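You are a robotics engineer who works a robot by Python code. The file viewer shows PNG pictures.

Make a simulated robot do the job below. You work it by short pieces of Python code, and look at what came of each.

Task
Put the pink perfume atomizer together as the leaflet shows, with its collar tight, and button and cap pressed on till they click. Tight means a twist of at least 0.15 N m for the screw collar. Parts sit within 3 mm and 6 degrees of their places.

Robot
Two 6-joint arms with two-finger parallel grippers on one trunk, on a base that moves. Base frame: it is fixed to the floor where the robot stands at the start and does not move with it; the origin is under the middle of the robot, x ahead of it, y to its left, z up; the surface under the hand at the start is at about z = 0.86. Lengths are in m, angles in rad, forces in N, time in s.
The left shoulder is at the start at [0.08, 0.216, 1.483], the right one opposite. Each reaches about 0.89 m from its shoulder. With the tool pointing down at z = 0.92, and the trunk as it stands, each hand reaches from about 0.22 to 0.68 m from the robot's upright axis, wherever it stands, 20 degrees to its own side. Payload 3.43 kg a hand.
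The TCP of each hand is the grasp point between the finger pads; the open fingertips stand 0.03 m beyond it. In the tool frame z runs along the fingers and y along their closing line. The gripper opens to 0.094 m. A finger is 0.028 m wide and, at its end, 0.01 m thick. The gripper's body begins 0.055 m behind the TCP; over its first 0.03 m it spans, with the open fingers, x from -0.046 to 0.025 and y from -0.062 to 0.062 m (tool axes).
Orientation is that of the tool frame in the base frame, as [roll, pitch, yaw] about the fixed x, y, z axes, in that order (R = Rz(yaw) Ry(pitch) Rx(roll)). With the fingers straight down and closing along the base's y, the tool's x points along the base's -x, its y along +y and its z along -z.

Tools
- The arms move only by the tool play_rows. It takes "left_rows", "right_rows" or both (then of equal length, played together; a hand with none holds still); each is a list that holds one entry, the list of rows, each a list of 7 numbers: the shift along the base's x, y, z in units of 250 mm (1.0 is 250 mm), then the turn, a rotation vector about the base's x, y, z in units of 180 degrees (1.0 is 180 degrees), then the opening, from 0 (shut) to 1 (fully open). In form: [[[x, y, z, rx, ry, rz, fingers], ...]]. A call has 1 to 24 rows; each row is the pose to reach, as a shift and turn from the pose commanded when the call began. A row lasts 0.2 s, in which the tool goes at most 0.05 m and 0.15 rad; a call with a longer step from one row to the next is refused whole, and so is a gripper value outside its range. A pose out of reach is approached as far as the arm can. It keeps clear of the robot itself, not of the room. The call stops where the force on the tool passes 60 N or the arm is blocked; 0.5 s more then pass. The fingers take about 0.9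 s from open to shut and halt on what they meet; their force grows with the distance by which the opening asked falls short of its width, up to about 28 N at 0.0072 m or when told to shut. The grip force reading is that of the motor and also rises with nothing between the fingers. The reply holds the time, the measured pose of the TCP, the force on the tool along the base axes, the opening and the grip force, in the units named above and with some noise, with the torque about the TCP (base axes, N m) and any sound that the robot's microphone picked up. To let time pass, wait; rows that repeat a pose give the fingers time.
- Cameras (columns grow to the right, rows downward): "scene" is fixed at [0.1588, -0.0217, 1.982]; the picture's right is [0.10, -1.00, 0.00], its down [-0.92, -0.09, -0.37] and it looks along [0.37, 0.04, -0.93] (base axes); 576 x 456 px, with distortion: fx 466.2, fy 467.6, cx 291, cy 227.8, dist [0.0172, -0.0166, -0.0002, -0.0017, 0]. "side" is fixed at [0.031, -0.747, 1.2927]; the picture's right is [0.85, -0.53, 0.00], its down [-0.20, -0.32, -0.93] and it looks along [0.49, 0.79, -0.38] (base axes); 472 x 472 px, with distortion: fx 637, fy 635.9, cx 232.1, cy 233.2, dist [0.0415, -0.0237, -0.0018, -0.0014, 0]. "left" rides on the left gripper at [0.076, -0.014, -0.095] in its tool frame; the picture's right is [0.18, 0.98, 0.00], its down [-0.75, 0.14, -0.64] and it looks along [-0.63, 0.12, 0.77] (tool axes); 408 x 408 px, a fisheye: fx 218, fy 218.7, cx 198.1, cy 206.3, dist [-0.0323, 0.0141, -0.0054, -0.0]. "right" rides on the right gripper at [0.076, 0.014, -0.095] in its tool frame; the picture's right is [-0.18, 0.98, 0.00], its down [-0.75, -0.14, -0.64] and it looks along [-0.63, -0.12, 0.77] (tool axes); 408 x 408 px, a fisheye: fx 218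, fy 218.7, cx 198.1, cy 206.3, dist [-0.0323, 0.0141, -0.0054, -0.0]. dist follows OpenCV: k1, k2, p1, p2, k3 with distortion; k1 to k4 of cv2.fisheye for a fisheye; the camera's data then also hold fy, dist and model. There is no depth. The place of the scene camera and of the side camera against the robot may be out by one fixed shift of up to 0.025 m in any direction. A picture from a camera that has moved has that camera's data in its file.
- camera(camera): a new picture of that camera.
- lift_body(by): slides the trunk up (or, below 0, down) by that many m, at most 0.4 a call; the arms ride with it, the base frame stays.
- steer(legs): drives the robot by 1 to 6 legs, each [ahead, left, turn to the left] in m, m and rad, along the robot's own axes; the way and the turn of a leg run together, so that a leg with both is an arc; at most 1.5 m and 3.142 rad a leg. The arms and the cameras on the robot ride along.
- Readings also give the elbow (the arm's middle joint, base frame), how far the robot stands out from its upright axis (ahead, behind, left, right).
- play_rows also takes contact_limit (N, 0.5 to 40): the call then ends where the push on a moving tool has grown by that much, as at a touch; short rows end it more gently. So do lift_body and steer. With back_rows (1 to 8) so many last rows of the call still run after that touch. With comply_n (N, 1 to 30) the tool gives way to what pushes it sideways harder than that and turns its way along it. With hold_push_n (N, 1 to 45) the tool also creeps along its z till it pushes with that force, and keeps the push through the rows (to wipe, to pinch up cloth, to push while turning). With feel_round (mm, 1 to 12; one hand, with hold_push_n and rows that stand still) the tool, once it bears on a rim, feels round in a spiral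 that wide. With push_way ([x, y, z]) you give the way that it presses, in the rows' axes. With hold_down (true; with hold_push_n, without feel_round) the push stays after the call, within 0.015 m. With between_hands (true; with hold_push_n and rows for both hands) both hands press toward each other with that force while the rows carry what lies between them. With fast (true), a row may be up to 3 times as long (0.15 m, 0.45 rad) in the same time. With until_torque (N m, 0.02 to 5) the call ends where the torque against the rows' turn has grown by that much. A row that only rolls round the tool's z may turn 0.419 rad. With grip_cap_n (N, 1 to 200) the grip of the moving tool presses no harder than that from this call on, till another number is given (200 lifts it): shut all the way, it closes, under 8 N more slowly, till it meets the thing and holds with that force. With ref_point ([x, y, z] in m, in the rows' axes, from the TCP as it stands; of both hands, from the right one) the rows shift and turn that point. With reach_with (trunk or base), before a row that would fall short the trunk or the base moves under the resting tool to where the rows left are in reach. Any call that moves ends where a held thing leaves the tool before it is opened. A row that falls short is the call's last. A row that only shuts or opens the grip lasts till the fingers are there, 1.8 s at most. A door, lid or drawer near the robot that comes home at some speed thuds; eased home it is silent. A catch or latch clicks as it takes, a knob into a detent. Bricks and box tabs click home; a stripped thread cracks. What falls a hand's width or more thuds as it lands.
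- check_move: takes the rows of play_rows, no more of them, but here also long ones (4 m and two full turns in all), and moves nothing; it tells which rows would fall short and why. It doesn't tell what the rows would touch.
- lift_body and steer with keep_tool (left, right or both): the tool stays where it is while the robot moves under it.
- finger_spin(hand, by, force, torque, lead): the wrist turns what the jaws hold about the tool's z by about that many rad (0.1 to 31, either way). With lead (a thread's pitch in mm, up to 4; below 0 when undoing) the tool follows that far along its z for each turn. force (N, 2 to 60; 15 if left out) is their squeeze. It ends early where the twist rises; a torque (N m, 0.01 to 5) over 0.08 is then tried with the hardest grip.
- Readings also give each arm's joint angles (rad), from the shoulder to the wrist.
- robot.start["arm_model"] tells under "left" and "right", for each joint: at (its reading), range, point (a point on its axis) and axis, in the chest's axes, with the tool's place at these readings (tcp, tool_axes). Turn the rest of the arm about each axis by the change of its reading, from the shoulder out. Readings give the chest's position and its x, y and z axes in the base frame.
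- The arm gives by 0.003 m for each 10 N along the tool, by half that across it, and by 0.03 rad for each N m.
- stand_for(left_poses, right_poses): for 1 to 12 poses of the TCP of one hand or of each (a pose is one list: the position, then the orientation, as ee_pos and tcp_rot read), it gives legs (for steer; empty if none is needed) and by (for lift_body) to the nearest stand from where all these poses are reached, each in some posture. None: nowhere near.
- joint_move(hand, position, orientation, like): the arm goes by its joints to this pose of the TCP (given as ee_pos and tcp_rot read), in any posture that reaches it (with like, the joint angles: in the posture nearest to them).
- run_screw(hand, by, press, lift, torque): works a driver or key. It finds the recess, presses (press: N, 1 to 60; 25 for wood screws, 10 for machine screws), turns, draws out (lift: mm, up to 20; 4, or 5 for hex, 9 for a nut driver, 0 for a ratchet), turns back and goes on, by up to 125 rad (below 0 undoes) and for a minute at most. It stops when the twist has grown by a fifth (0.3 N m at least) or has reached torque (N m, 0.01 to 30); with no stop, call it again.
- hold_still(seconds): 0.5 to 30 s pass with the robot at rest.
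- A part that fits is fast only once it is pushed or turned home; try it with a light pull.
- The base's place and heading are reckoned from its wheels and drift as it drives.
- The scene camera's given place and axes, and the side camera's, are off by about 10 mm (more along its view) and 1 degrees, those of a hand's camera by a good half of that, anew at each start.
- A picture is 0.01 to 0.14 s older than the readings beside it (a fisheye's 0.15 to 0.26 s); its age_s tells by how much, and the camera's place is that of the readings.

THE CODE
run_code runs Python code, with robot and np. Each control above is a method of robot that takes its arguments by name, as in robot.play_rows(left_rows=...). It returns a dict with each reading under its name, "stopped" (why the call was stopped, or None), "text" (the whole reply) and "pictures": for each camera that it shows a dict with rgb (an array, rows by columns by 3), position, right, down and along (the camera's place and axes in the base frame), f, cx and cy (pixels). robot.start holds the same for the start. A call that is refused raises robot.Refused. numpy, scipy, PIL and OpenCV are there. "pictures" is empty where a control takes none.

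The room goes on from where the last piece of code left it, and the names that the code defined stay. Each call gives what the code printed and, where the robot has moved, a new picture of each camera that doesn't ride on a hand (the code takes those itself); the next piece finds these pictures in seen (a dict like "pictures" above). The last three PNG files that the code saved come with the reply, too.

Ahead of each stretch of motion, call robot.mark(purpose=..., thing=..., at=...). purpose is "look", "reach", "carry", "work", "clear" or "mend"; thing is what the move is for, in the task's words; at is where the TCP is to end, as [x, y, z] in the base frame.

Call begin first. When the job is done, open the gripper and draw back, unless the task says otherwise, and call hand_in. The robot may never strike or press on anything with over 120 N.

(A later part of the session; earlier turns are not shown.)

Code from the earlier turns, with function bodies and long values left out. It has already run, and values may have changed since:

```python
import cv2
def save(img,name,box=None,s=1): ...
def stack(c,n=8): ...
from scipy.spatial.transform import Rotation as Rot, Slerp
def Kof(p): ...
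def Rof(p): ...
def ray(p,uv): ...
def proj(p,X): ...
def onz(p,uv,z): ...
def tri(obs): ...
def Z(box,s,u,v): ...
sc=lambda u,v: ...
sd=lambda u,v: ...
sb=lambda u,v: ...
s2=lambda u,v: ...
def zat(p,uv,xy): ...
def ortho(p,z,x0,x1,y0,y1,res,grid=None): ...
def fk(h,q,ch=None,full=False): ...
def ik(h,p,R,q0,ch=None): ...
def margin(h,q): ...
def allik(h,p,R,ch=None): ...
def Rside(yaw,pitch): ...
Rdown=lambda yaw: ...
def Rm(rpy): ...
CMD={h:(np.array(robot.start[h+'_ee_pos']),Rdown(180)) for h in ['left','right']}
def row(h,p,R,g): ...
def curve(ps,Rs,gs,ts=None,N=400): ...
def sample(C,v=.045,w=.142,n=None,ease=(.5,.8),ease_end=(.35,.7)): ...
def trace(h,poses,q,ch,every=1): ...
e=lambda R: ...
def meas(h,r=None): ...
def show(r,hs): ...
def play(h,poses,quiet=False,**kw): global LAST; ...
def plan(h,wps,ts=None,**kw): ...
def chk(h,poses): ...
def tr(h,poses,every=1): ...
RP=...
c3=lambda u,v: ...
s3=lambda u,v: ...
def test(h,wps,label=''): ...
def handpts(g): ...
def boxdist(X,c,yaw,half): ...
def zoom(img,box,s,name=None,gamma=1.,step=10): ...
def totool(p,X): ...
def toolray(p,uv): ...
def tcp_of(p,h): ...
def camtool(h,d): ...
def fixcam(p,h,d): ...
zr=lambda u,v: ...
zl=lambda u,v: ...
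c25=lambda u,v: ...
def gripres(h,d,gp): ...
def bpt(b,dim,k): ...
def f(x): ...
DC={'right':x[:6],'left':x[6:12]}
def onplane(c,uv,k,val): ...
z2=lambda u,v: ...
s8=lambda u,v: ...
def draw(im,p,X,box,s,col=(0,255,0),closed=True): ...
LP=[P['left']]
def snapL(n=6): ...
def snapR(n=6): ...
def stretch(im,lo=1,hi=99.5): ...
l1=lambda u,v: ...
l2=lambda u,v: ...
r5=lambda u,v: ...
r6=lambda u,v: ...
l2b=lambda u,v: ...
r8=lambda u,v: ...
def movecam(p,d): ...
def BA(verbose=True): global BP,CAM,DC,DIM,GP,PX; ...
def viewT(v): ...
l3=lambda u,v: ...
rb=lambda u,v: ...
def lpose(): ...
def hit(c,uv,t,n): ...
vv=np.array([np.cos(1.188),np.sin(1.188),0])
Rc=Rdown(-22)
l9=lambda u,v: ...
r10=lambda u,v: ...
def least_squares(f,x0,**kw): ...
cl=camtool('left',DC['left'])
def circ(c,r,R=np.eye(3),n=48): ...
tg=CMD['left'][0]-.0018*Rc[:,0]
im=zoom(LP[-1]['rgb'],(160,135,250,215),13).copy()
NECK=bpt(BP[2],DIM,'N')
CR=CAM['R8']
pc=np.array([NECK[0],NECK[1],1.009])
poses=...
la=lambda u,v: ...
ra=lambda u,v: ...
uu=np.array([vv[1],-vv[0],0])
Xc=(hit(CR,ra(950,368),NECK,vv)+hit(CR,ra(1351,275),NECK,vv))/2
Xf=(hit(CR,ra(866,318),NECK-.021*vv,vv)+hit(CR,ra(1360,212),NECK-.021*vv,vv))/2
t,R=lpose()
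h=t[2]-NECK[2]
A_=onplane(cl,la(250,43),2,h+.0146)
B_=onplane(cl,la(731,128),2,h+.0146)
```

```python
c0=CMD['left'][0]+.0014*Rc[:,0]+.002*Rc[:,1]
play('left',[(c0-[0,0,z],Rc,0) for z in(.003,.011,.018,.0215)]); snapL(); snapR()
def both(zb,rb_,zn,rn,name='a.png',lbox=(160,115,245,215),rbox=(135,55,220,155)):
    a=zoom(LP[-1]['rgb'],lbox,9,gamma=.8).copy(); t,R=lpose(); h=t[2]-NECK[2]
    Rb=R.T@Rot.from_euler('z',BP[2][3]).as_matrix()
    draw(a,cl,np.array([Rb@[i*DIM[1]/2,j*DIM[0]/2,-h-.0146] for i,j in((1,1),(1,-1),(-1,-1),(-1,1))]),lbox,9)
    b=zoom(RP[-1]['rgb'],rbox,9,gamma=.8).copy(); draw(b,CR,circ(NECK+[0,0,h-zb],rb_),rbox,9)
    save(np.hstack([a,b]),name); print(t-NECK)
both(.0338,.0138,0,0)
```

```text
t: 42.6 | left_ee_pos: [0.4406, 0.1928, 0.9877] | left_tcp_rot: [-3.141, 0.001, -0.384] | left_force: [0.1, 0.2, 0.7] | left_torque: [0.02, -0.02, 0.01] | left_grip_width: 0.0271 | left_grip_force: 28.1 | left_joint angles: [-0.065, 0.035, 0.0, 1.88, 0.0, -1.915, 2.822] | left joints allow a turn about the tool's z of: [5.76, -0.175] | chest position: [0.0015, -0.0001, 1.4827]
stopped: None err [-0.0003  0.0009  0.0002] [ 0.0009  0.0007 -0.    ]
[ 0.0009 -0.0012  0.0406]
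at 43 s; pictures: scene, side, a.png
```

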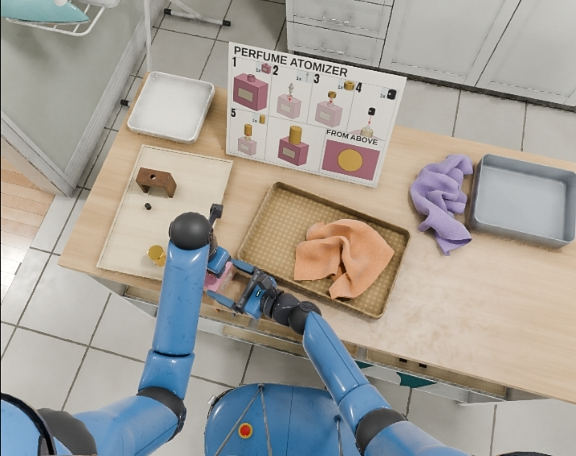

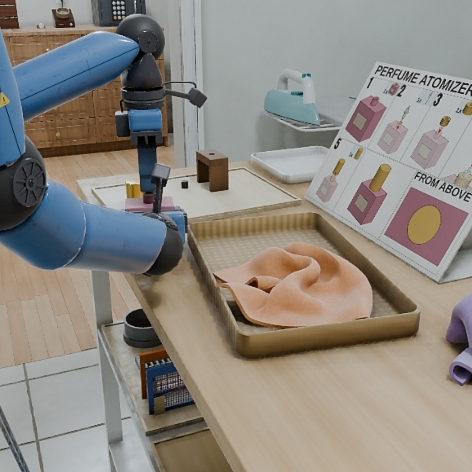

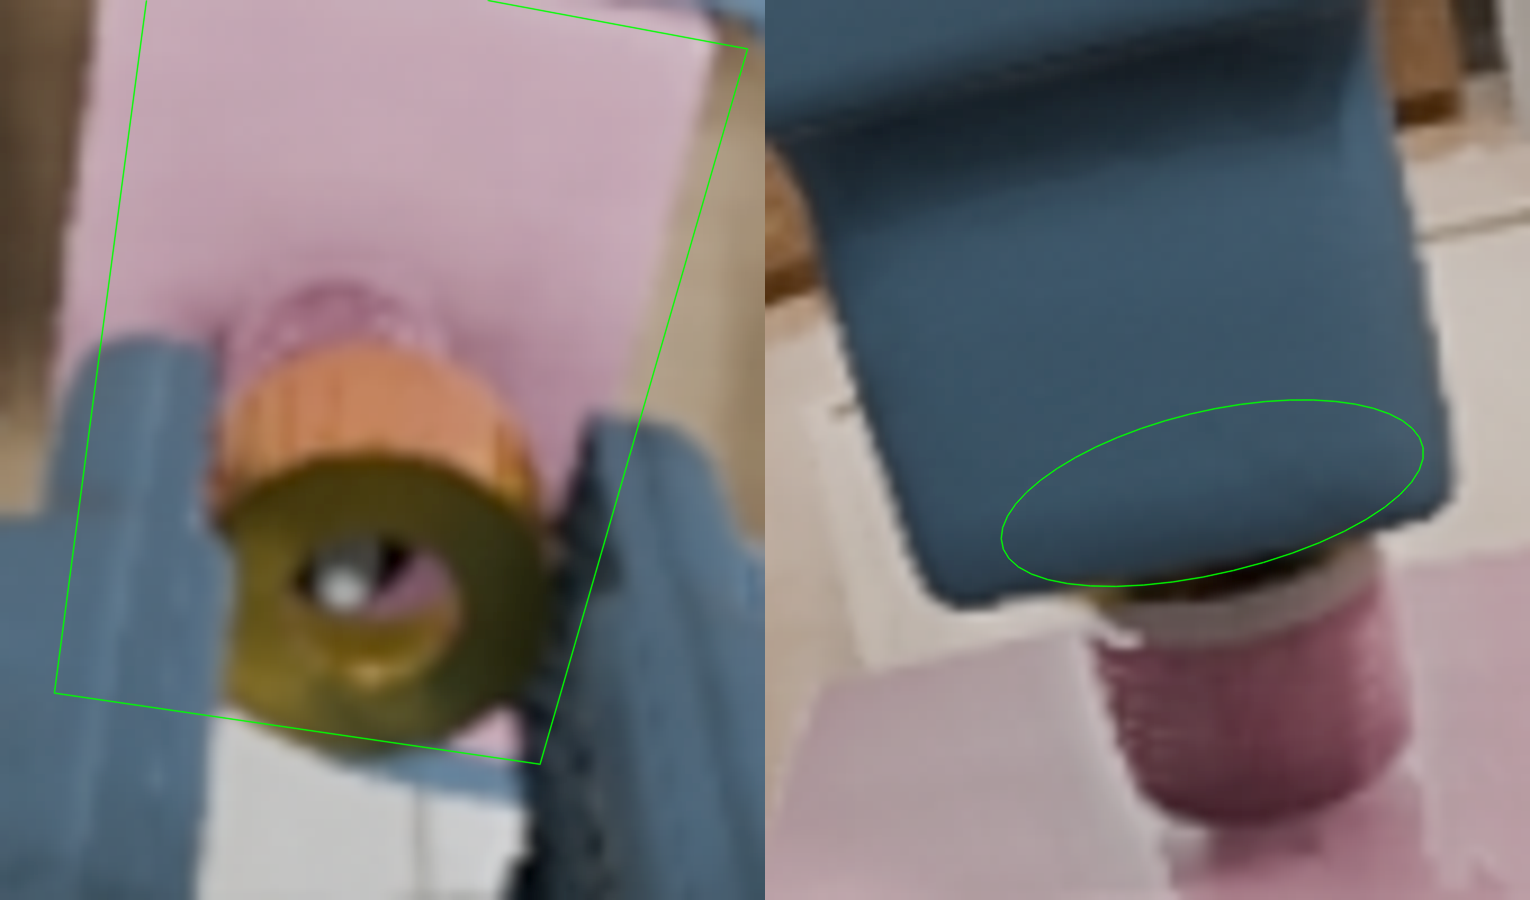

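```python
def shift(a,b,box):
    g=lambda p:cv2.cvtColor(p['rgb'],cv2.COLOR_RGB2GRAY)[box[1]:box[3],box[0]:box[2]].astype(np.float32)
    W=np.eye(2,3,dtype=np.float32); cv2.findTransformECC(g(a),g(b),W,cv2.MOTION_TRANSLATION); return W[:,2]
for i in range(9,len(RP)): print(i,shift(RP[8],RP[i],(320,60,395,135)),shift(RP[8],RP[i],(320,155,400,220)))
p_old=LP[-1]; snapL(); print('left now vs last',shift(p_old,LP[-1],(40,40,170,150)))
lb=lambda u,v:Z((160,115),9,u,v); t,R=lpose(); h=t[2]-NECK[2]
print('sides',onplane(cl,lb(72,200),2,h+.0146),onplane(cl,lb(663,200),2,h+.0146),'corner',onplane(cl,lb(718,18),2,h+.0146))
print('stem',onplane(cl,lb(341,589),2,h-.0223))
for i in(-3,-2): 
    c=fixcam(LP[i],'left',DC['left']); print(c['T'][0],proj(c,PX['cap']))
save(np.hstack([zoom(LP[-3]['rgb'],(0,40,180,220),4),zoom(LP[-1]['rgb'],(0,40,180,220),4)]),'a.png')
rc=lambda u,v:Z((135,55),9,u-765,v)
for d_ in(.021,.024,.027):
    a_,b_=hit(CR,rc(915,565),NECK-d_*vv,vv),hit(CR,rc(1452,450),NECK-d_*vv,vv); a2,b2=hit(CR,ra(866,318),NECK-d_*vv,vv),hit(CR,ra(1360,212),NECK-d_*vv,vv)
    print(d_,'now',(a_-NECK)@uu,(b_-NECK)@uu,'before',(a2-NECK)@uu,(b2-NECK)@uu)
```

```text
9 [ 0.0019 -0.0019] [0.0204 0.0573]
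10 [0.0537 0.0281] [0.0267 0.1092]
11 [0.2433 0.0928] [0.0329 0.2777]
12 [0.2022 0.0211] [0.0213 0.2238]
13 [ 0.2032 -0.2387] [0.0433 0.2086]
14 [ 0.0518 -0.2384] [-0.0677  0.199 ]
15 [ 0.2986 -0.0234] [-0.003   0.4856]
16 [ 0.2444 -0.1013] [-0.0488  0.4485]
left now vs last [0.0067 0.0136]
sides [ 0.0143 -0.0291  0.0552] [0.0236 0.0217 0.0552] corner [0.0411 0.0222 0.0552]
stem [ 0.0014 -0.0027  0.0183]
[0.4406 0.194  1.0091] [[ 58.8955 145.52  ]]
[0.4419 0.1932 0.9868] [[ 48.3345 156.1767]]
0.021 now -0.01424292969707112 0.015164299010474296 before -0.01385343661935454 0.013733116138833388
0.024 now -0.013399035183823372 0.015099692203243963 before -0.013021575031036221 0.013712724022543876
0.027 now -0.012555140670575598 0.015035085396013599 before -0.01218971344271796 0.013692331906254405
at 43 s; pictures: a.png
```

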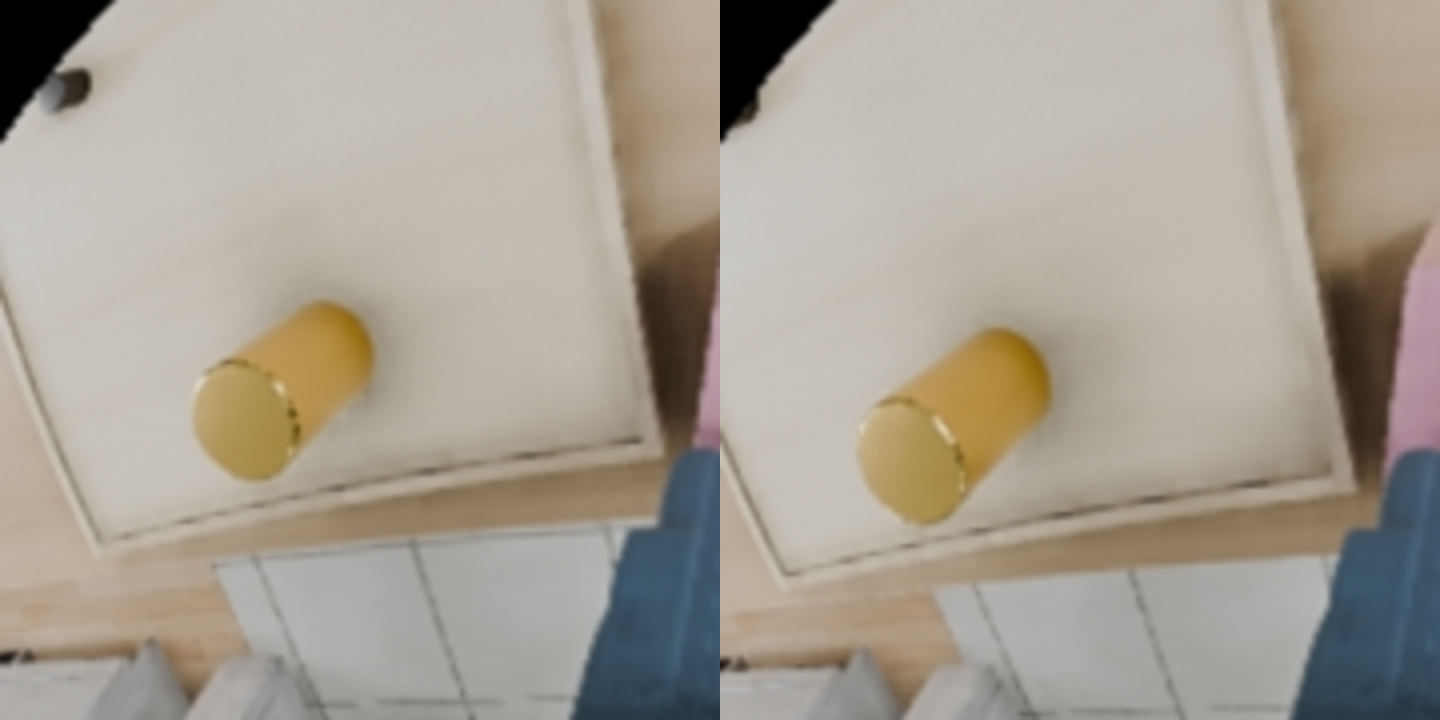

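```python
c1=CMD['left'][0]; d=-.003*Rc[:,1]+.0003*Rc[:,0]+[0,0,-.002]
play('left',[(c1+d*s,Rc,0) for s in(.3,.6,.85,1)]); snapL(); snapR()
print(tcp_of(LP[-1],'left')[0])
both(.0342,.0138,0,0)
```

```text
t: 43.7 | left_ee_pos: [0.4432, 0.1941, 0.9855] | left_tcp_rot: [-3.141, 0.003, -0.384] | left_force: [-0.3, -0.6, -0.4] | left_torque: [0.02, 0.0, -0.01] | left_grip_width: 0.0271 | left_grip_force: 27.9 | left_joint angles: [-0.059, 0.04, 0.0, 1.868, 0.0, -1.909, 2.817] | left joints allow a turn about the tool's z of: [5.76, -0.175] | chest position: [0.0015, -0.0001, 1.4827]
stopped: None err [ 0.0009 -0.0004  0.    ] [ 0.0017  0.0026 -0.    ]
[0.4425 0.1941 0.9854]
[ 0.0024 -0.0001  0.0387]
at 44 s; pictures: scene, side, a.png
```

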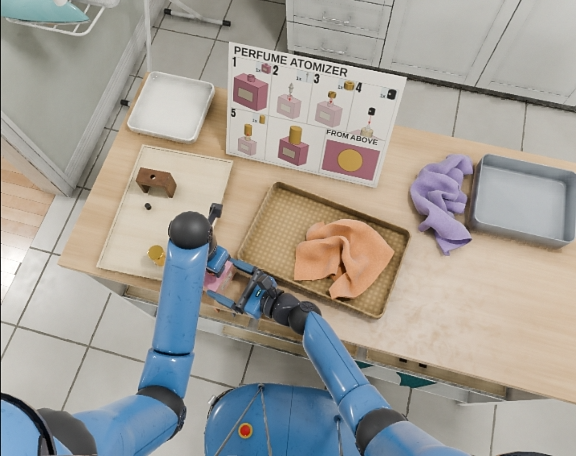

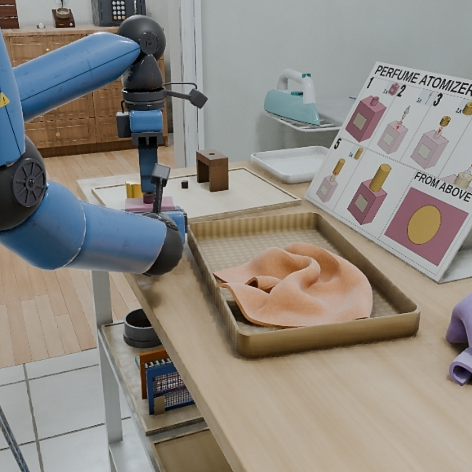

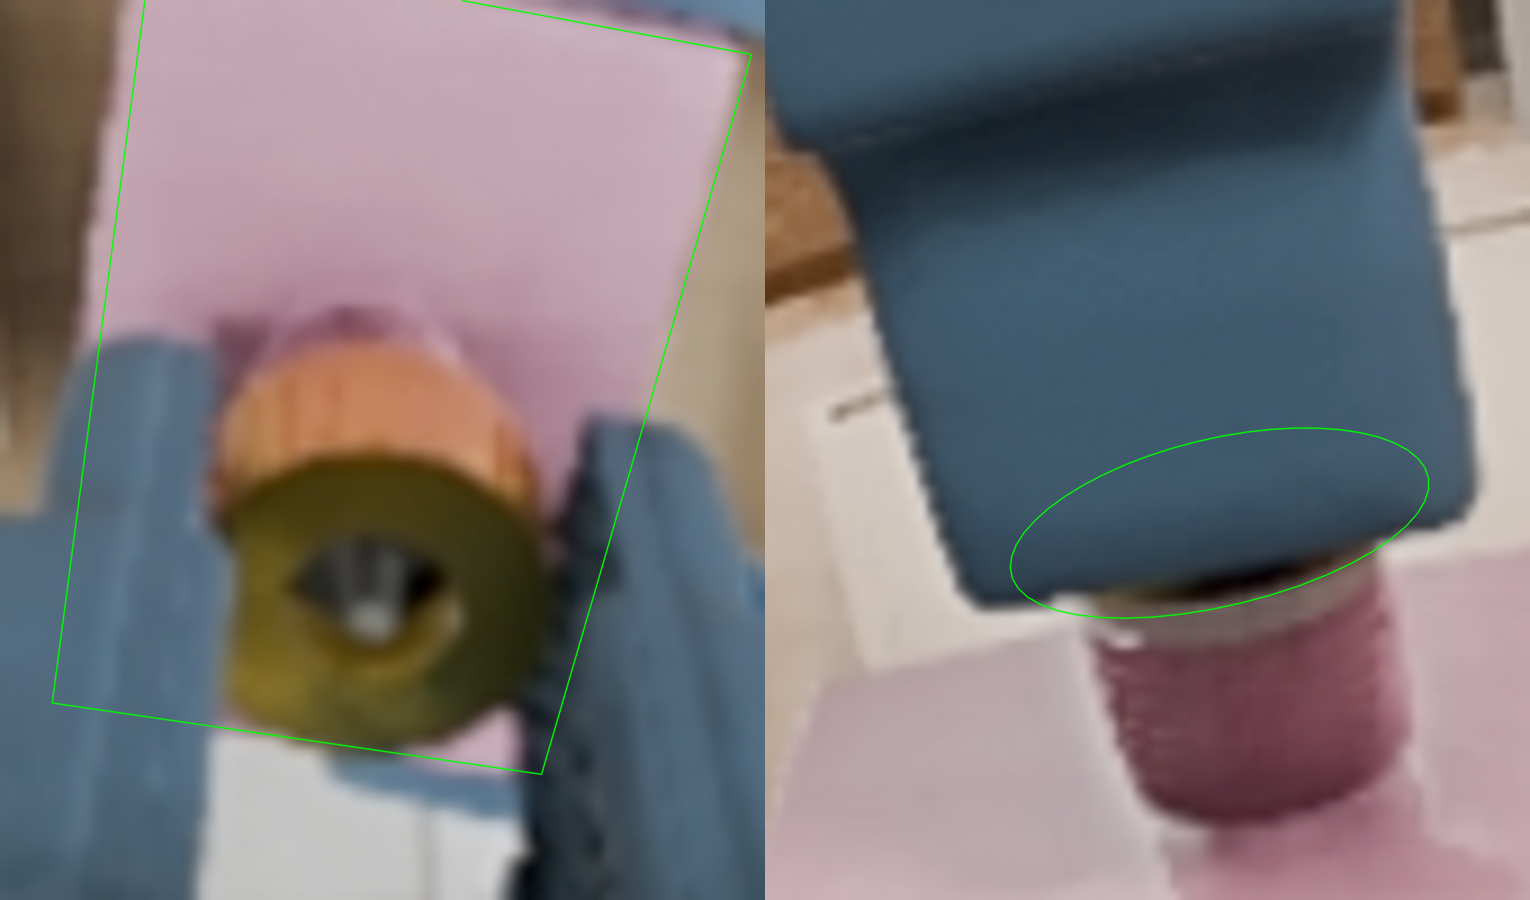

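```python
c1=CMD['left'][0]-.0005*Rc[:,0]-.0004*Rc[:,1]
r=play('left',[(c1-[0,0,z],Rc,0) for z in(.003,.006,.009,.012,.014,.016,.018,.02)],contact_limit=5); snapL(); snapR()
CMD['left']=(np.r_[c1[:2],lpose()[0][2]],Rc)
both(.0342,.0138,0,0)
```

```text
t: 45.1 | left_ee_pos: [0.442, 0.1942, 0.9783] | left_tcp_rot: [-3.141, 0.003, -0.384] | left_force: [-1.3, -0.2, 1.1] | left_torque: [0.03, 0.08, 0.03] | left_grip_width: 0.0268 | left_grip_force: 27.8 | left_joint angles: [-0.058, 0.033, 0.0, 1.847, 0.0, -1.881, 2.815] | left joints allow a turn about the tool's z of: [5.76, -0.175] | chest position: [0.0012, -0.0002, 1.4826] | stopped in row 5 (left hand): the force on the tool changed by as much as was asked; the commanded pose now lies on the row's line, as far along as the tool got
stopped: stopped in row 5 (left hand): the force on the tool changed by as much as was asked; the commanded pose now lies on the row's line, as far along as the tool got err [-0.     -0.0009  0.0128] [ 0.0017  0.0026 -0.    ]
[0.0019 0.0003 0.0312]
at 45 s; pictures: scene, side, a.png
```

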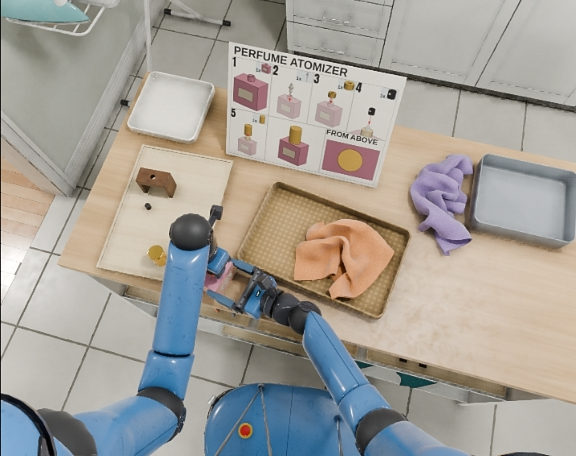

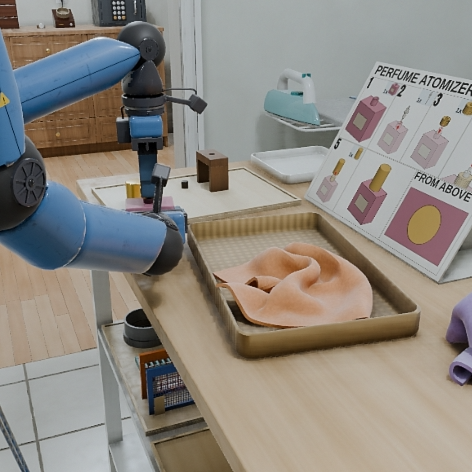

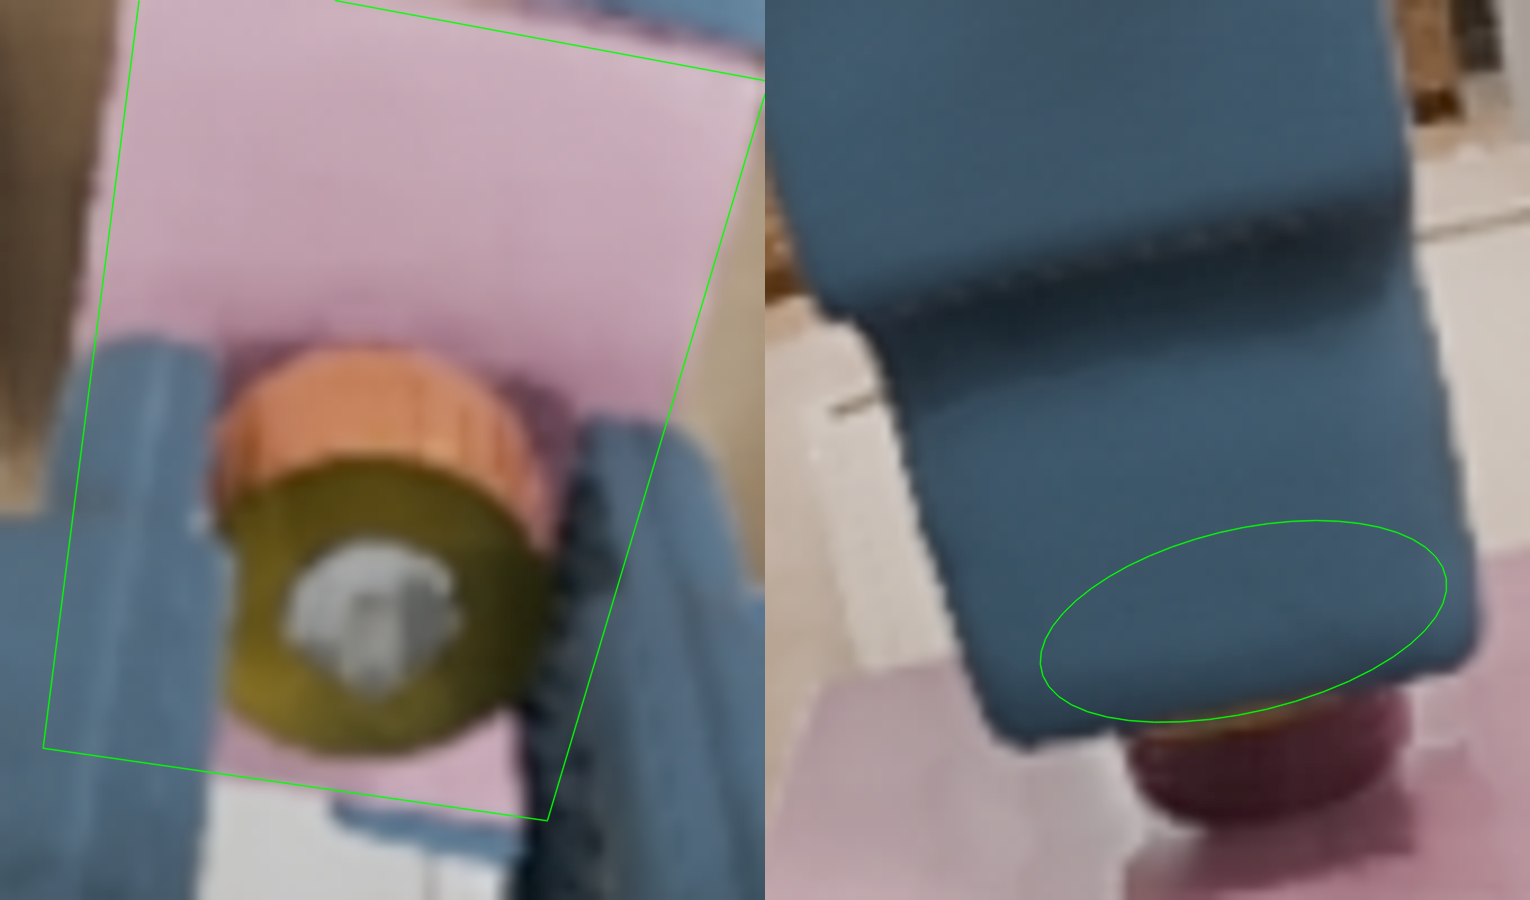

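```python
c1=CMD['left'][0]
ang=np.r_[.2,np.linspace(.55,5.6,14)]
poses=[(c1,Rdown(-22-np.degrees(a)),0) for a in ang]
if chk('left',[(p-[0,0,.007],R,g) for p,R,g in poses]):
    robot.mark(purpose='work',thing='collar',at=list(c1))
    r=play('left',poses,hold_push_n=4,until_torque=.14,grip_cap_n=15); show(r,['right']); snapL(); snapR()
    print(lpose()[0]-c1)
    save(np.hstack([zoom(LP[-1]['rgb'],(160,115,245,215),9,gamma=.8),zoom(RP[-1]['rgb'],(140,65,225,165),9,gamma=.8)]),'a.png')
```

```text
15 rows: left hand would fall short: row 9, 10, 11, 12, 13, 14, 15 (row 9: joint 6 at its end (1 is at the shoulder); short by 0.002 m and 2.81 rad; another posture of the arm reaches the last pose; with reach_with the robot looks for a place from which the rows are in reach)
at 45 s; pictures: scene, side
```

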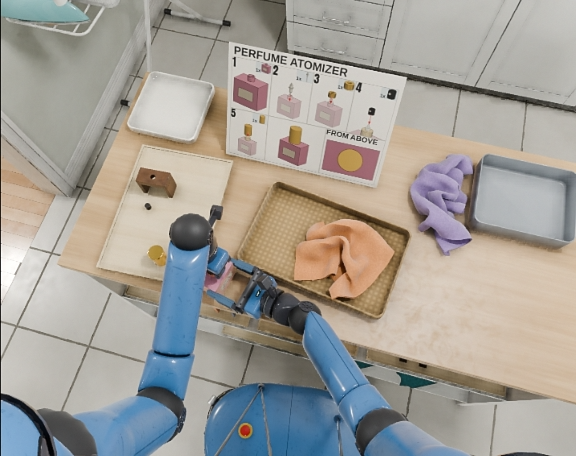

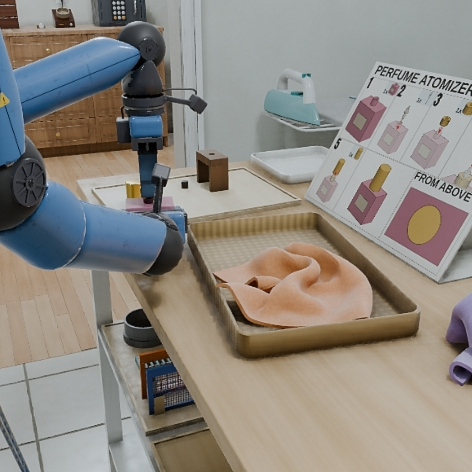

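```python
rows=[[0,0,0,0,0,float(-a/np.pi),0] for a in ang]
t_=robot.check_move(left_rows=[[[0,0,-.028]+x[3:] for x in rows]])['text']; print(t_)
if t_.startswith('every'):
    robot.mark(purpose='work',thing='collar',at=list(c1))
    r=robot.play_rows(left_rows=[rows],hold_push_n=4,until_torque=.14,grip_cap_n=15); LAST=r; show(r,['left','right']); snapL(); snapR()
    print(lpose()[0]-c1)
    save(np.hstack([zoom(LP[-1]['rgb'],(160,115,245,215),9,gamma=.8),zoom(RP[-1]['rgb'],(140,65,225,165),9,gamma=.8)]),'a.png')
```

```text
every row is in reach
t: 49.2 | left_ee_pos: [0.4418, 0.1945, 0.976] | left_tcp_rot: [-3.141, 0.005, 0.297] | left_force: [-3.9, 3.0, 4.3] | left_torque: [0.1, 0.07, 0.02] | left_grip_width: 0.0267 | left_grip_force: 14.0 | left_joint angles: [-0.058, 0.035, 0.0, 1.84, 0.0, -1.88, -2.786] | right_ee_pos: [0.4284, 0.162, 0.915] | right_tcp_rot: [-3.136, -1.398, 1.179] | right_force: [3.6, -0.6, -3.1] | right_torque: [-0.11, 0.1, -0.07] | right_grip_width: 0.0797 | right_grip_force: 28.2 | right_joint angles: [-0.609, 0.073, 0.0, 1.038, 1.948, -0.614, 1.009] | left joints allow a turn about the tool's z of: [0.175, -5.76] | chest position: [0.0009, 0.0003, 1.4829]
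[-0.0003 -0.0007 -0.0027]
at 49 s; pictures: scene, side, a.png
```

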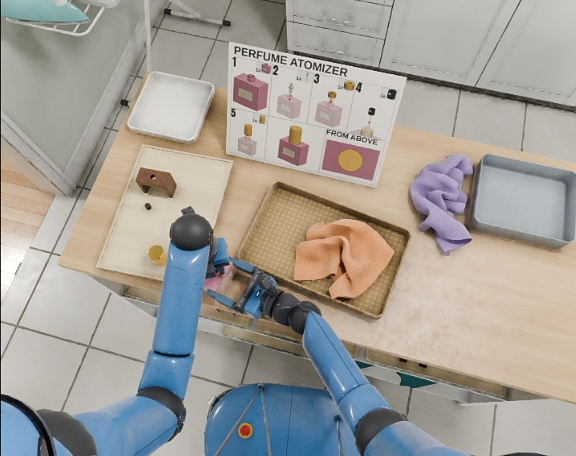

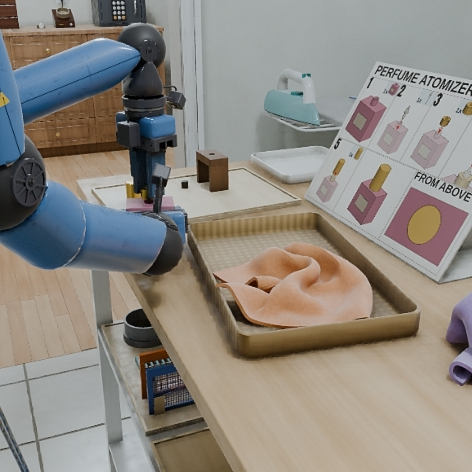

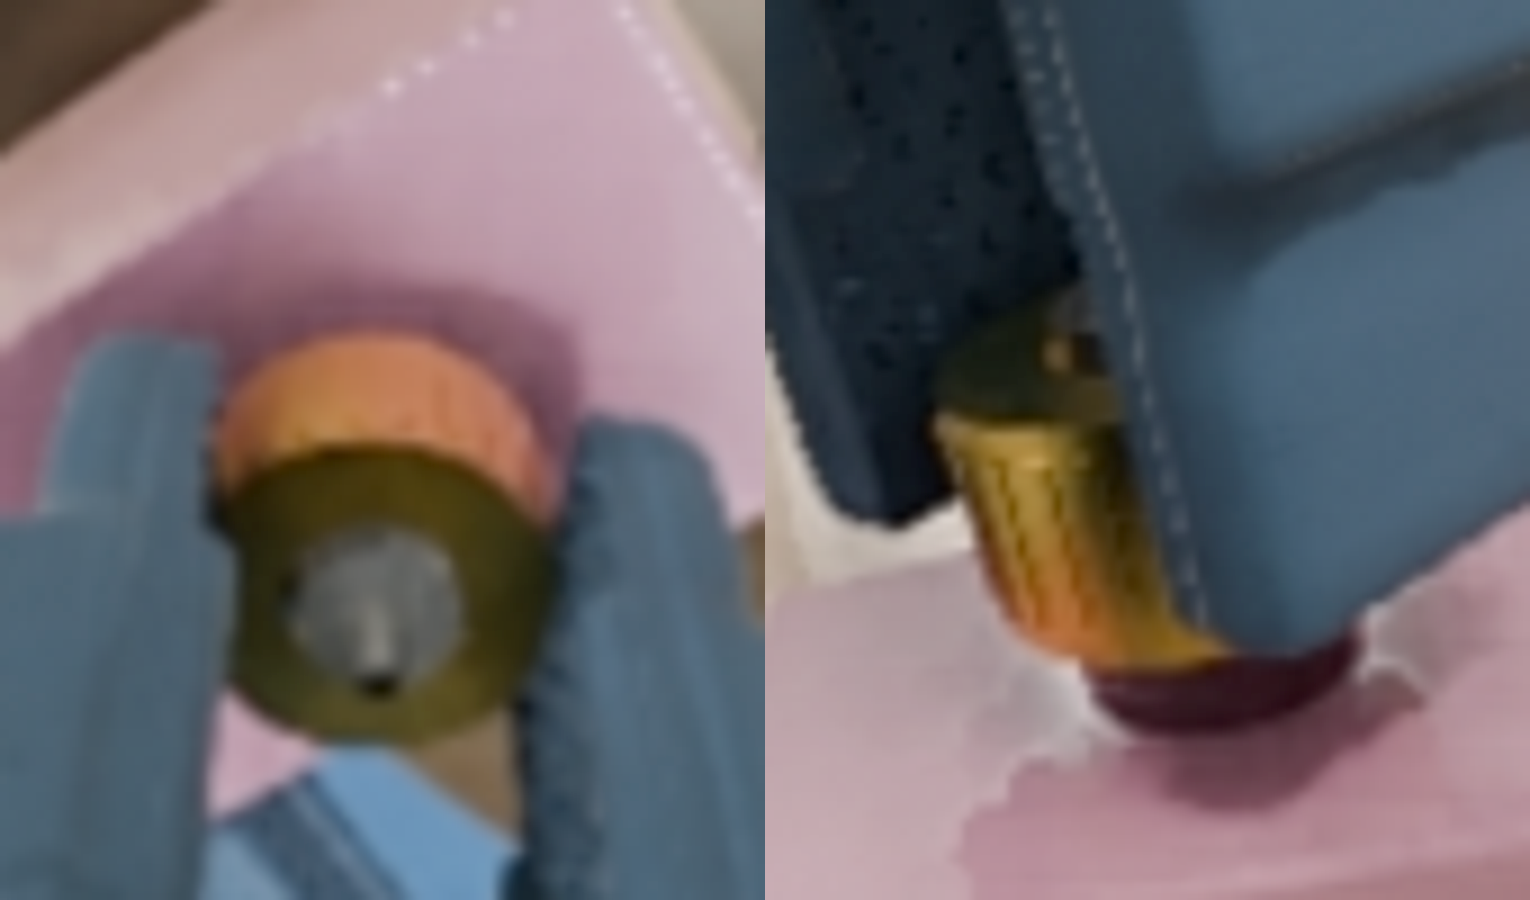

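```python
rbox=(140,75,225,155)
b=zoom(RP[-1]['rgb'],rbox,14,gamma=.55).copy()
for z_,r_,col in[(.0106,.0138,(0,255,0)),(-.0055,.0138,(0,255,0)),(.0138,.006,(255,0,0)),(-.0146,.0101,(0,0,255))]: draw(b,CR,circ(NECK+[0,0,z_],r_),rbox,14,col)
save(b,'a.png')
```

```text
at 49 s; pictures: a.png
```

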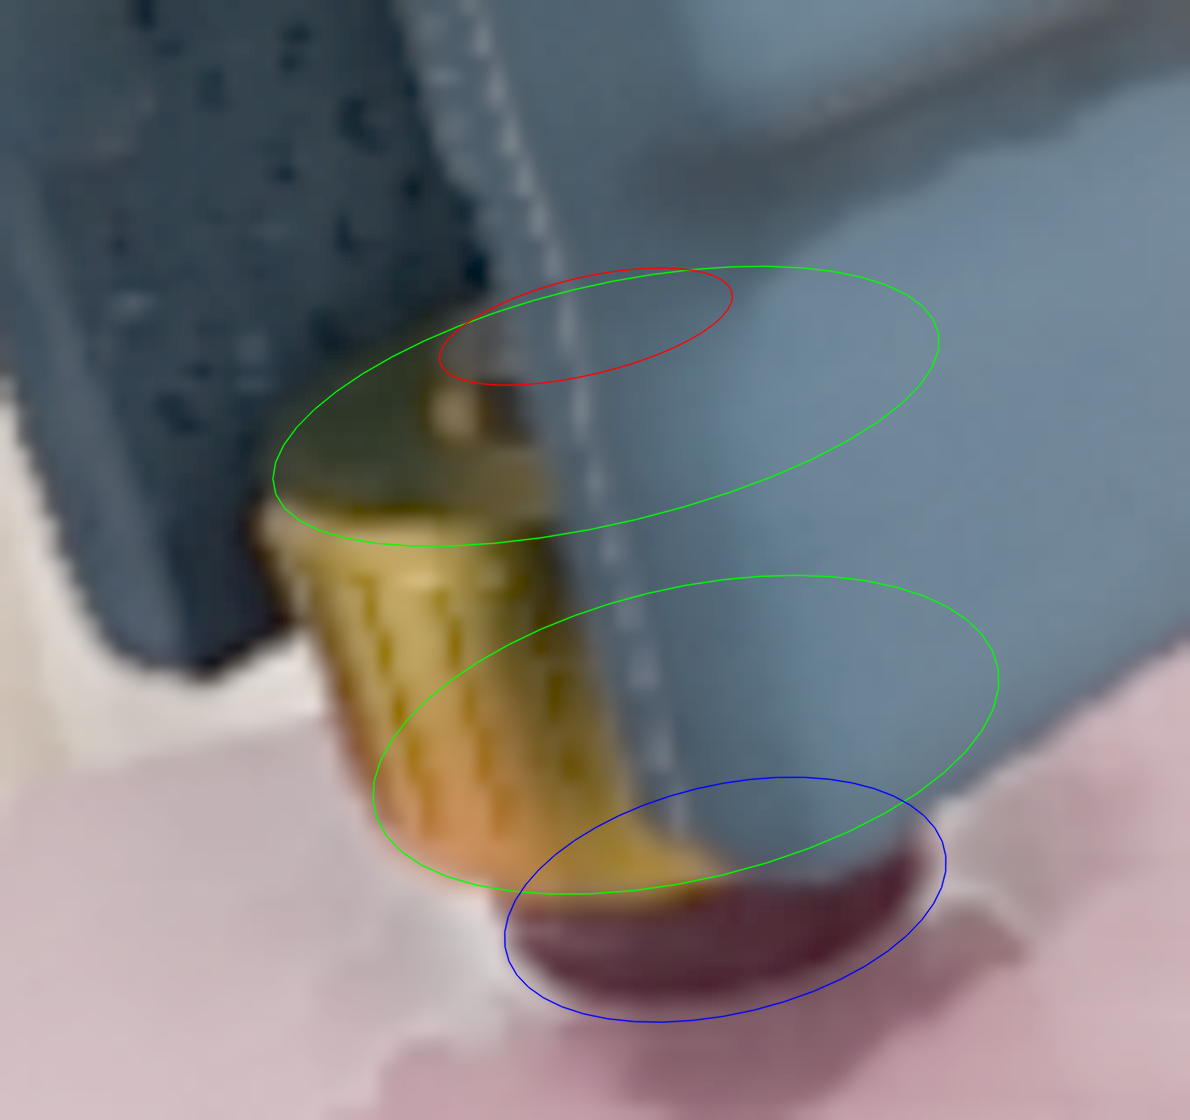

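```python
def stroke(dxy,total=5.6,grip=10,tq=.12):
    global LAST
    d=[float(dxy[0]/.25),float(dxy[1]/.25),0]
    n=int(np.ceil(total/.41))
    rows=[d+[0,0,0,.4]]+[d+[0,0,float(a/np.pi),.4] for a in np.linspace(0,total,n+1)[1:]]+[d+[0,0,float(total/np.pi),0]]
    r=robot.play_rows(left_rows=[rows],grip_cap_n=grip); LAST=r; show(r,['left'])
    if r['stopped']: return r
    ang=np.r_[.2,np.linspace(.55,total,n)]
    r=robot.play_rows(left_rows=[[[0,0,0,0,0,float(-a/np.pi),0] for a in ang]],hold_push_n=3,until_torque=tq); LAST=r; show(r,['left','right']); snapL(); snapR()
    b=zoom(RP[-1]['rgb'],rbox,10,gamma=.55).copy()
    for z_,r_,col in[(.0106,.0138,(0,255,0)),(-.0055,.0138,(0,255,0)),(-.0146,.0101,(0,0,255))]: draw(b,CR,circ(NECK+[0,0,z_],r_),rbox,10,col)
    save(np.hstack([zoom(LP[-1]['rgb'],(170,135,235,215),10,gamma=.8),b]),'a.png'); print(lpose()[0]-c1)
    return r
r=stroke([-.0006,.0005])
```

```text
t: 55.2 | left_ee_pos: [0.4423, 0.1957, 0.9752] | left_tcp_rot: [3.141, -0.004, -0.384] | left_force: [0.0, -0.7, 0.7] | left_torque: [-0.03, 0.04, -0.04] | left_grip_width: 0.0274 | left_grip_force: 8.2 | left_joint angles: [-0.056, 0.028, 0.0, 1.843, 0.0, -1.869, 2.813] | left joints allow a turn about the tool's z of: [5.76, -0.175] | chest position: [0.0013, 0.0003, 1.4829]
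t: 59.3 | left_ee_pos: [0.4411, 0.1943, 0.9728] | left_tcp_rot: [-3.141, 0.001, 0.294] | left_force: [-2.6, -0.3, 3.7] | left_torque: [0.02, 0.0, 0.05] | left_grip_width: 0.0274 | left_grip_force: 8.0 | left_joint angles: [-0.058, 0.03, 0.0, 1.834, -0.002, -1.866, -2.793] | right_ee_pos: [0.4282, 0.1619, 0.915] | right_tcp_rot: [3.139, -1.398, 1.19] | right_force: [0.6, -0.7, -2.9] | right_torque: [-0.16, 0.05, -0.1] | right_grip_width: 0.0797 | right_grip_force: 27.7 | right_joint angles: [-0.609, 0.075, 0.0, 1.038, 1.946, -0.616, 1.009] | left joints allow a turn about the tool's z of: [0.175, -5.76] | chest position: [0.0012, -0.0, 1.4829]
[-0.0007 -0.0005 -0.0053]
at 59 s; pictures: scene, side, a.png
```

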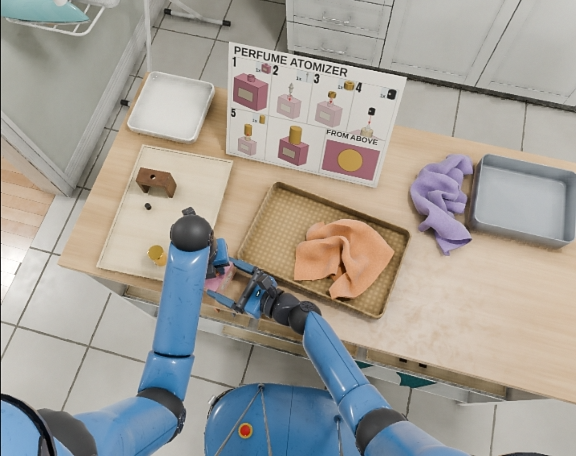

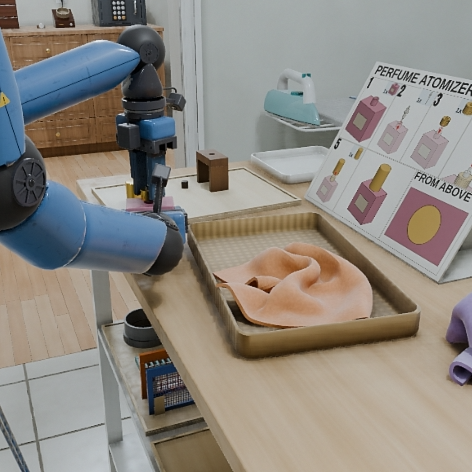

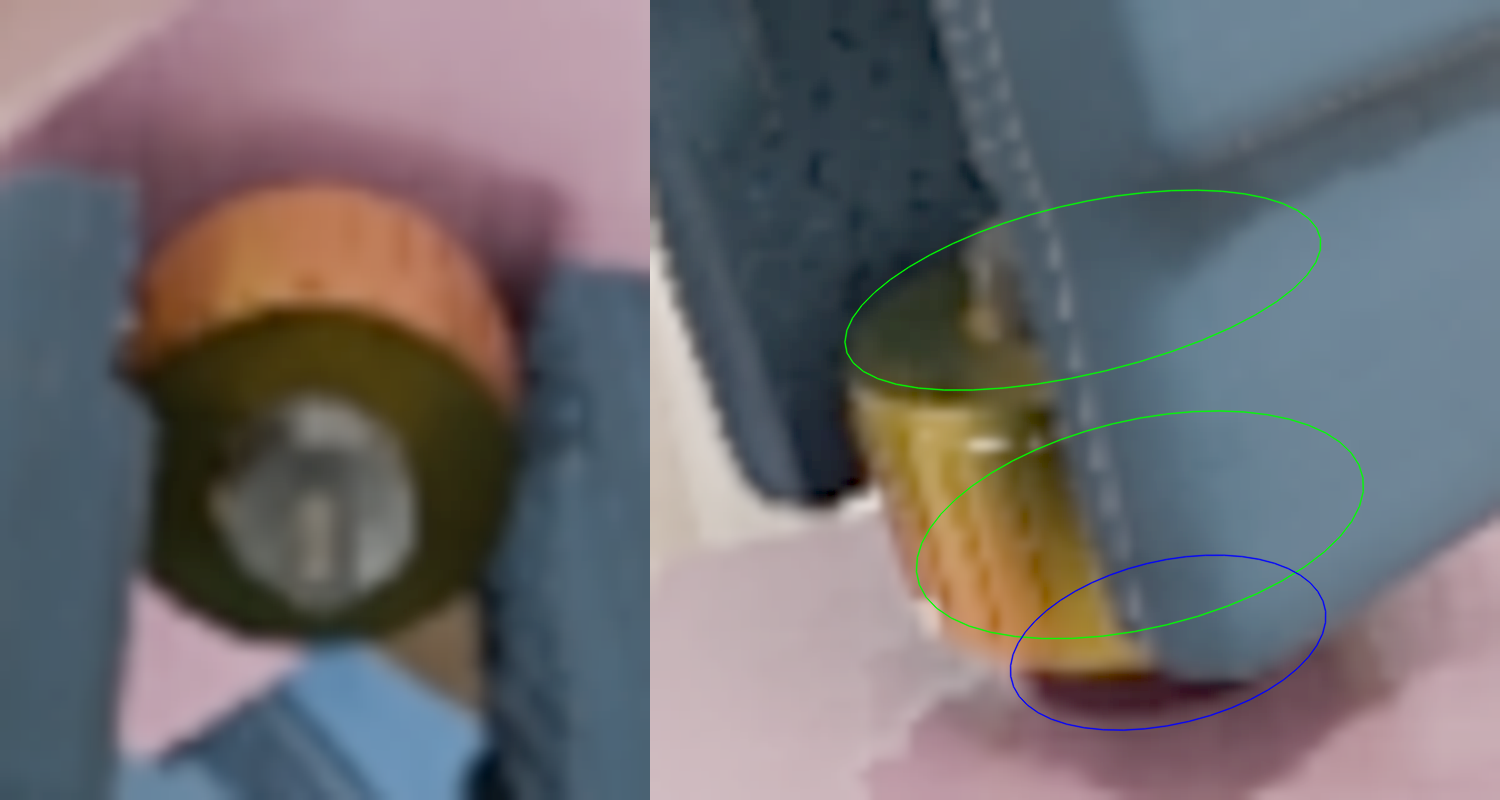

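```python
r=stroke([-.0003,0],grip=14,tq=.13)
```

```text
t: 64.5 | left_ee_pos: [0.4414, 0.1948, 0.9725] | left_tcp_rot: [-3.141, 0.001, -0.381] | left_force: [0.1, 0.0, 0.6] | left_torque: [-0.02, -0.01, -0.01] | left_grip_width: 0.0276 | left_grip_force: 12.8 | left_joint angles: [-0.056, 0.026, 0.0, 1.838, 0.0, -1.864, 2.817] | left joints allow a turn about the tool's z of: [5.76, -0.175] | chest position: [0.0008, -0.0004, 1.4823]
t: 68.7 | left_ee_pos: [0.4409, 0.1953, 0.9706] | left_tcp_rot: [3.142, 0.001, 0.295] | left_force: [-1.7, -0.4, 3.5] | left_torque: [-0.04, 0.02, 0.04] | left_grip_width: 0.0274 | left_grip_force: 12.8 | left_joint angles: [-0.056, 0.026, 0.0, 1.833, 0.0, -1.857, -2.791] | right_ee_pos: [0.4281, 0.1621, 0.915] | right_tcp_rot: [3.139, -1.398, 1.19] | right_force: [0.8, 0.2, -2.1] | right_torque: [-0.14, 0.01, -0.03] | right_grip_width: 0.0797 | right_grip_force: 28.3 | right_joint angles: [-0.609, 0.075, 0.0, 1.037, 1.946, -0.616, 1.009] | left joints allow a turn about the tool's z of: [0.175, -5.76] | chest position: [0.0005, -0.0005, 1.4823]
[-0.0013 -0.     -0.0074]
at 69 s; pictures: scene, side, a.png
```

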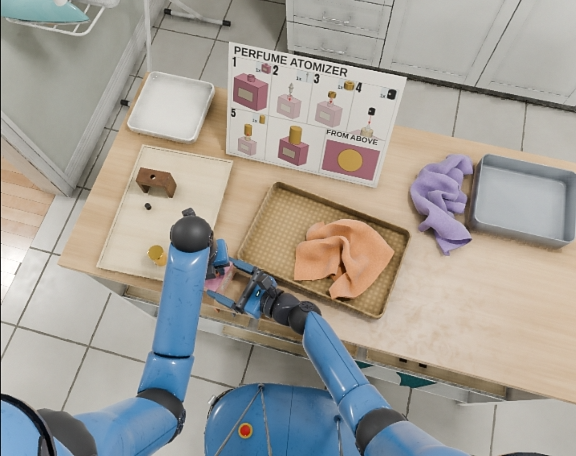

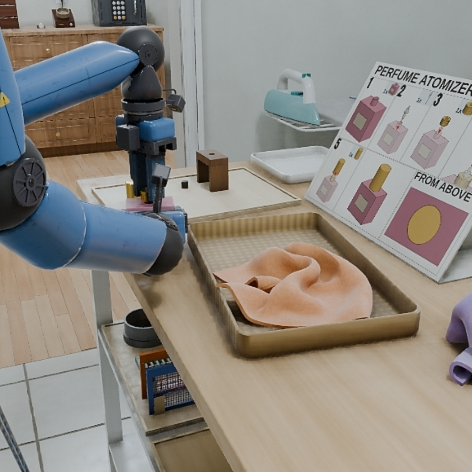

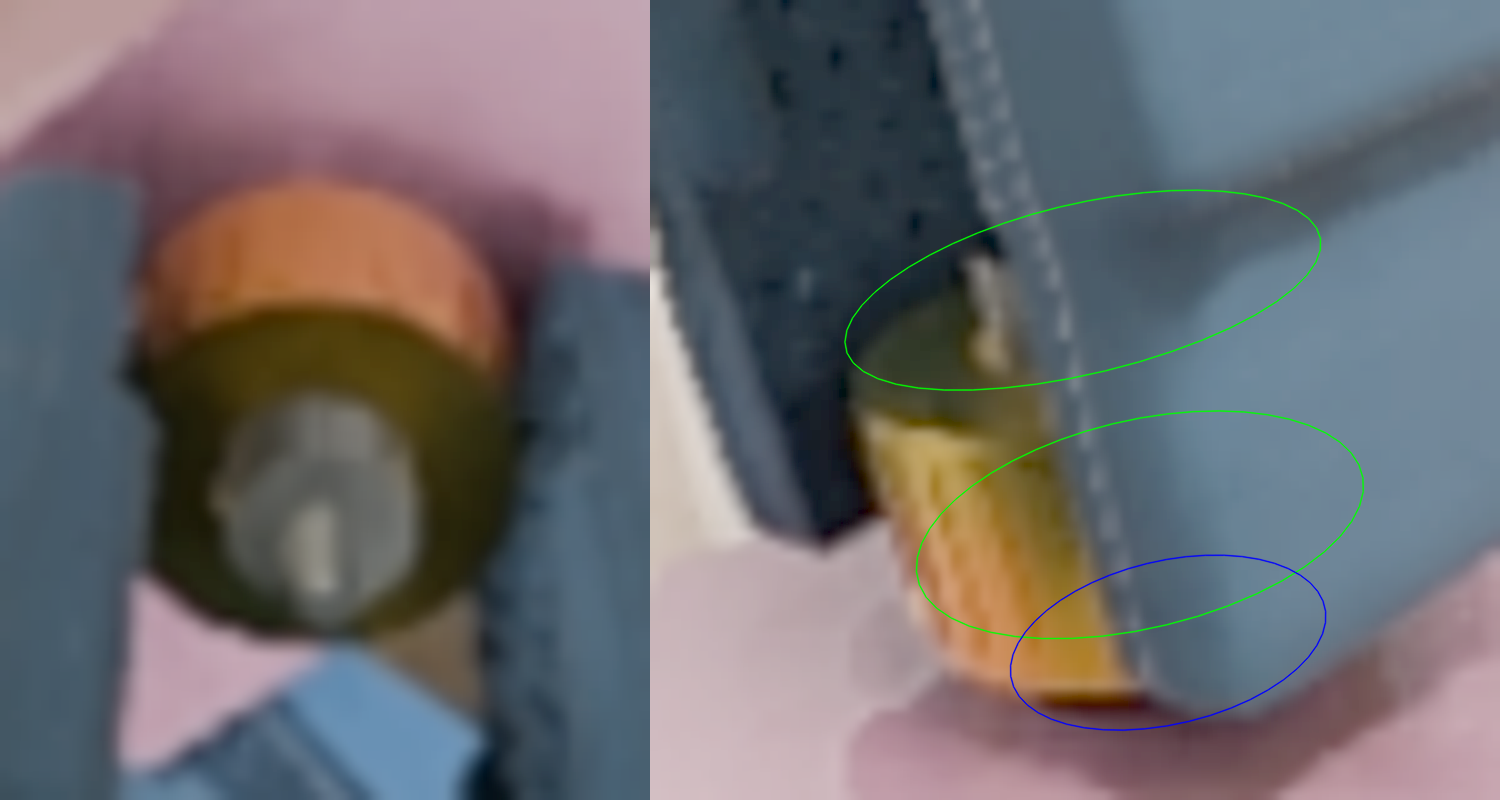

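```python
r=stroke([-.0002,0],grip=15,tq=.14)
```

```text
t: 73.5 | left_ee_pos: [0.4415, 0.195, 0.9691] | left_tcp_rot: [-3.141, -0.001, -0.383] | left_force: [-0.3, -0.4, 1.3] | left_torque: [-0.07, 0.06, 0.0] | left_grip_width: 0.0269 | left_grip_force: 13.8 | left_joint angles: [-0.056, 0.024, 0.0, 1.831, 0.0, -1.855, 2.817] | left joints allow a turn about the tool's z of: [5.76, -0.175] | chest position: [0.0008, -0.0004, 1.4823]
t: 75.7 | left_ee_pos: [0.4407, 0.1959, 0.9691] | left_tcp_rot: [-3.141, 0.0, -2.46] | left_force: [-1.4, 0.8, 0.8] | left_torque: [0.0, 0.0, -0.1] | left_grip_width: 0.0269 | left_grip_force: 13.6 | left_joint angles: [-0.056, 0.026, 0.0, 1.827, 0.0, -1.852, 0.738] | right_ee_pos: [0.4281, 0.1621, 0.915] | right_tcp_rot: [3.138, -1.398, 1.192] | right_force: [0.1, -1.3, -2.6] | right_torque: [-0.13, 0.06, 0.05] | right_grip_width: 0.0797 | right_grip_force: 28.3 | right_joint angles: [-0.607, 0.075, 0.0, 1.037, 1.941, -0.621, 1.012] | left joints allow a turn about the tool's z of: [3.665, -2.269] | chest position: [0.0008, -0.0004, 1.4822] | stopped in row 8 (left hand): the torque grew by the amount asked; the commanded pose is now the measured one
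[-0.0009  0.0004 -0.0092]
at 76 s; pictures: scene, side, a.png
```

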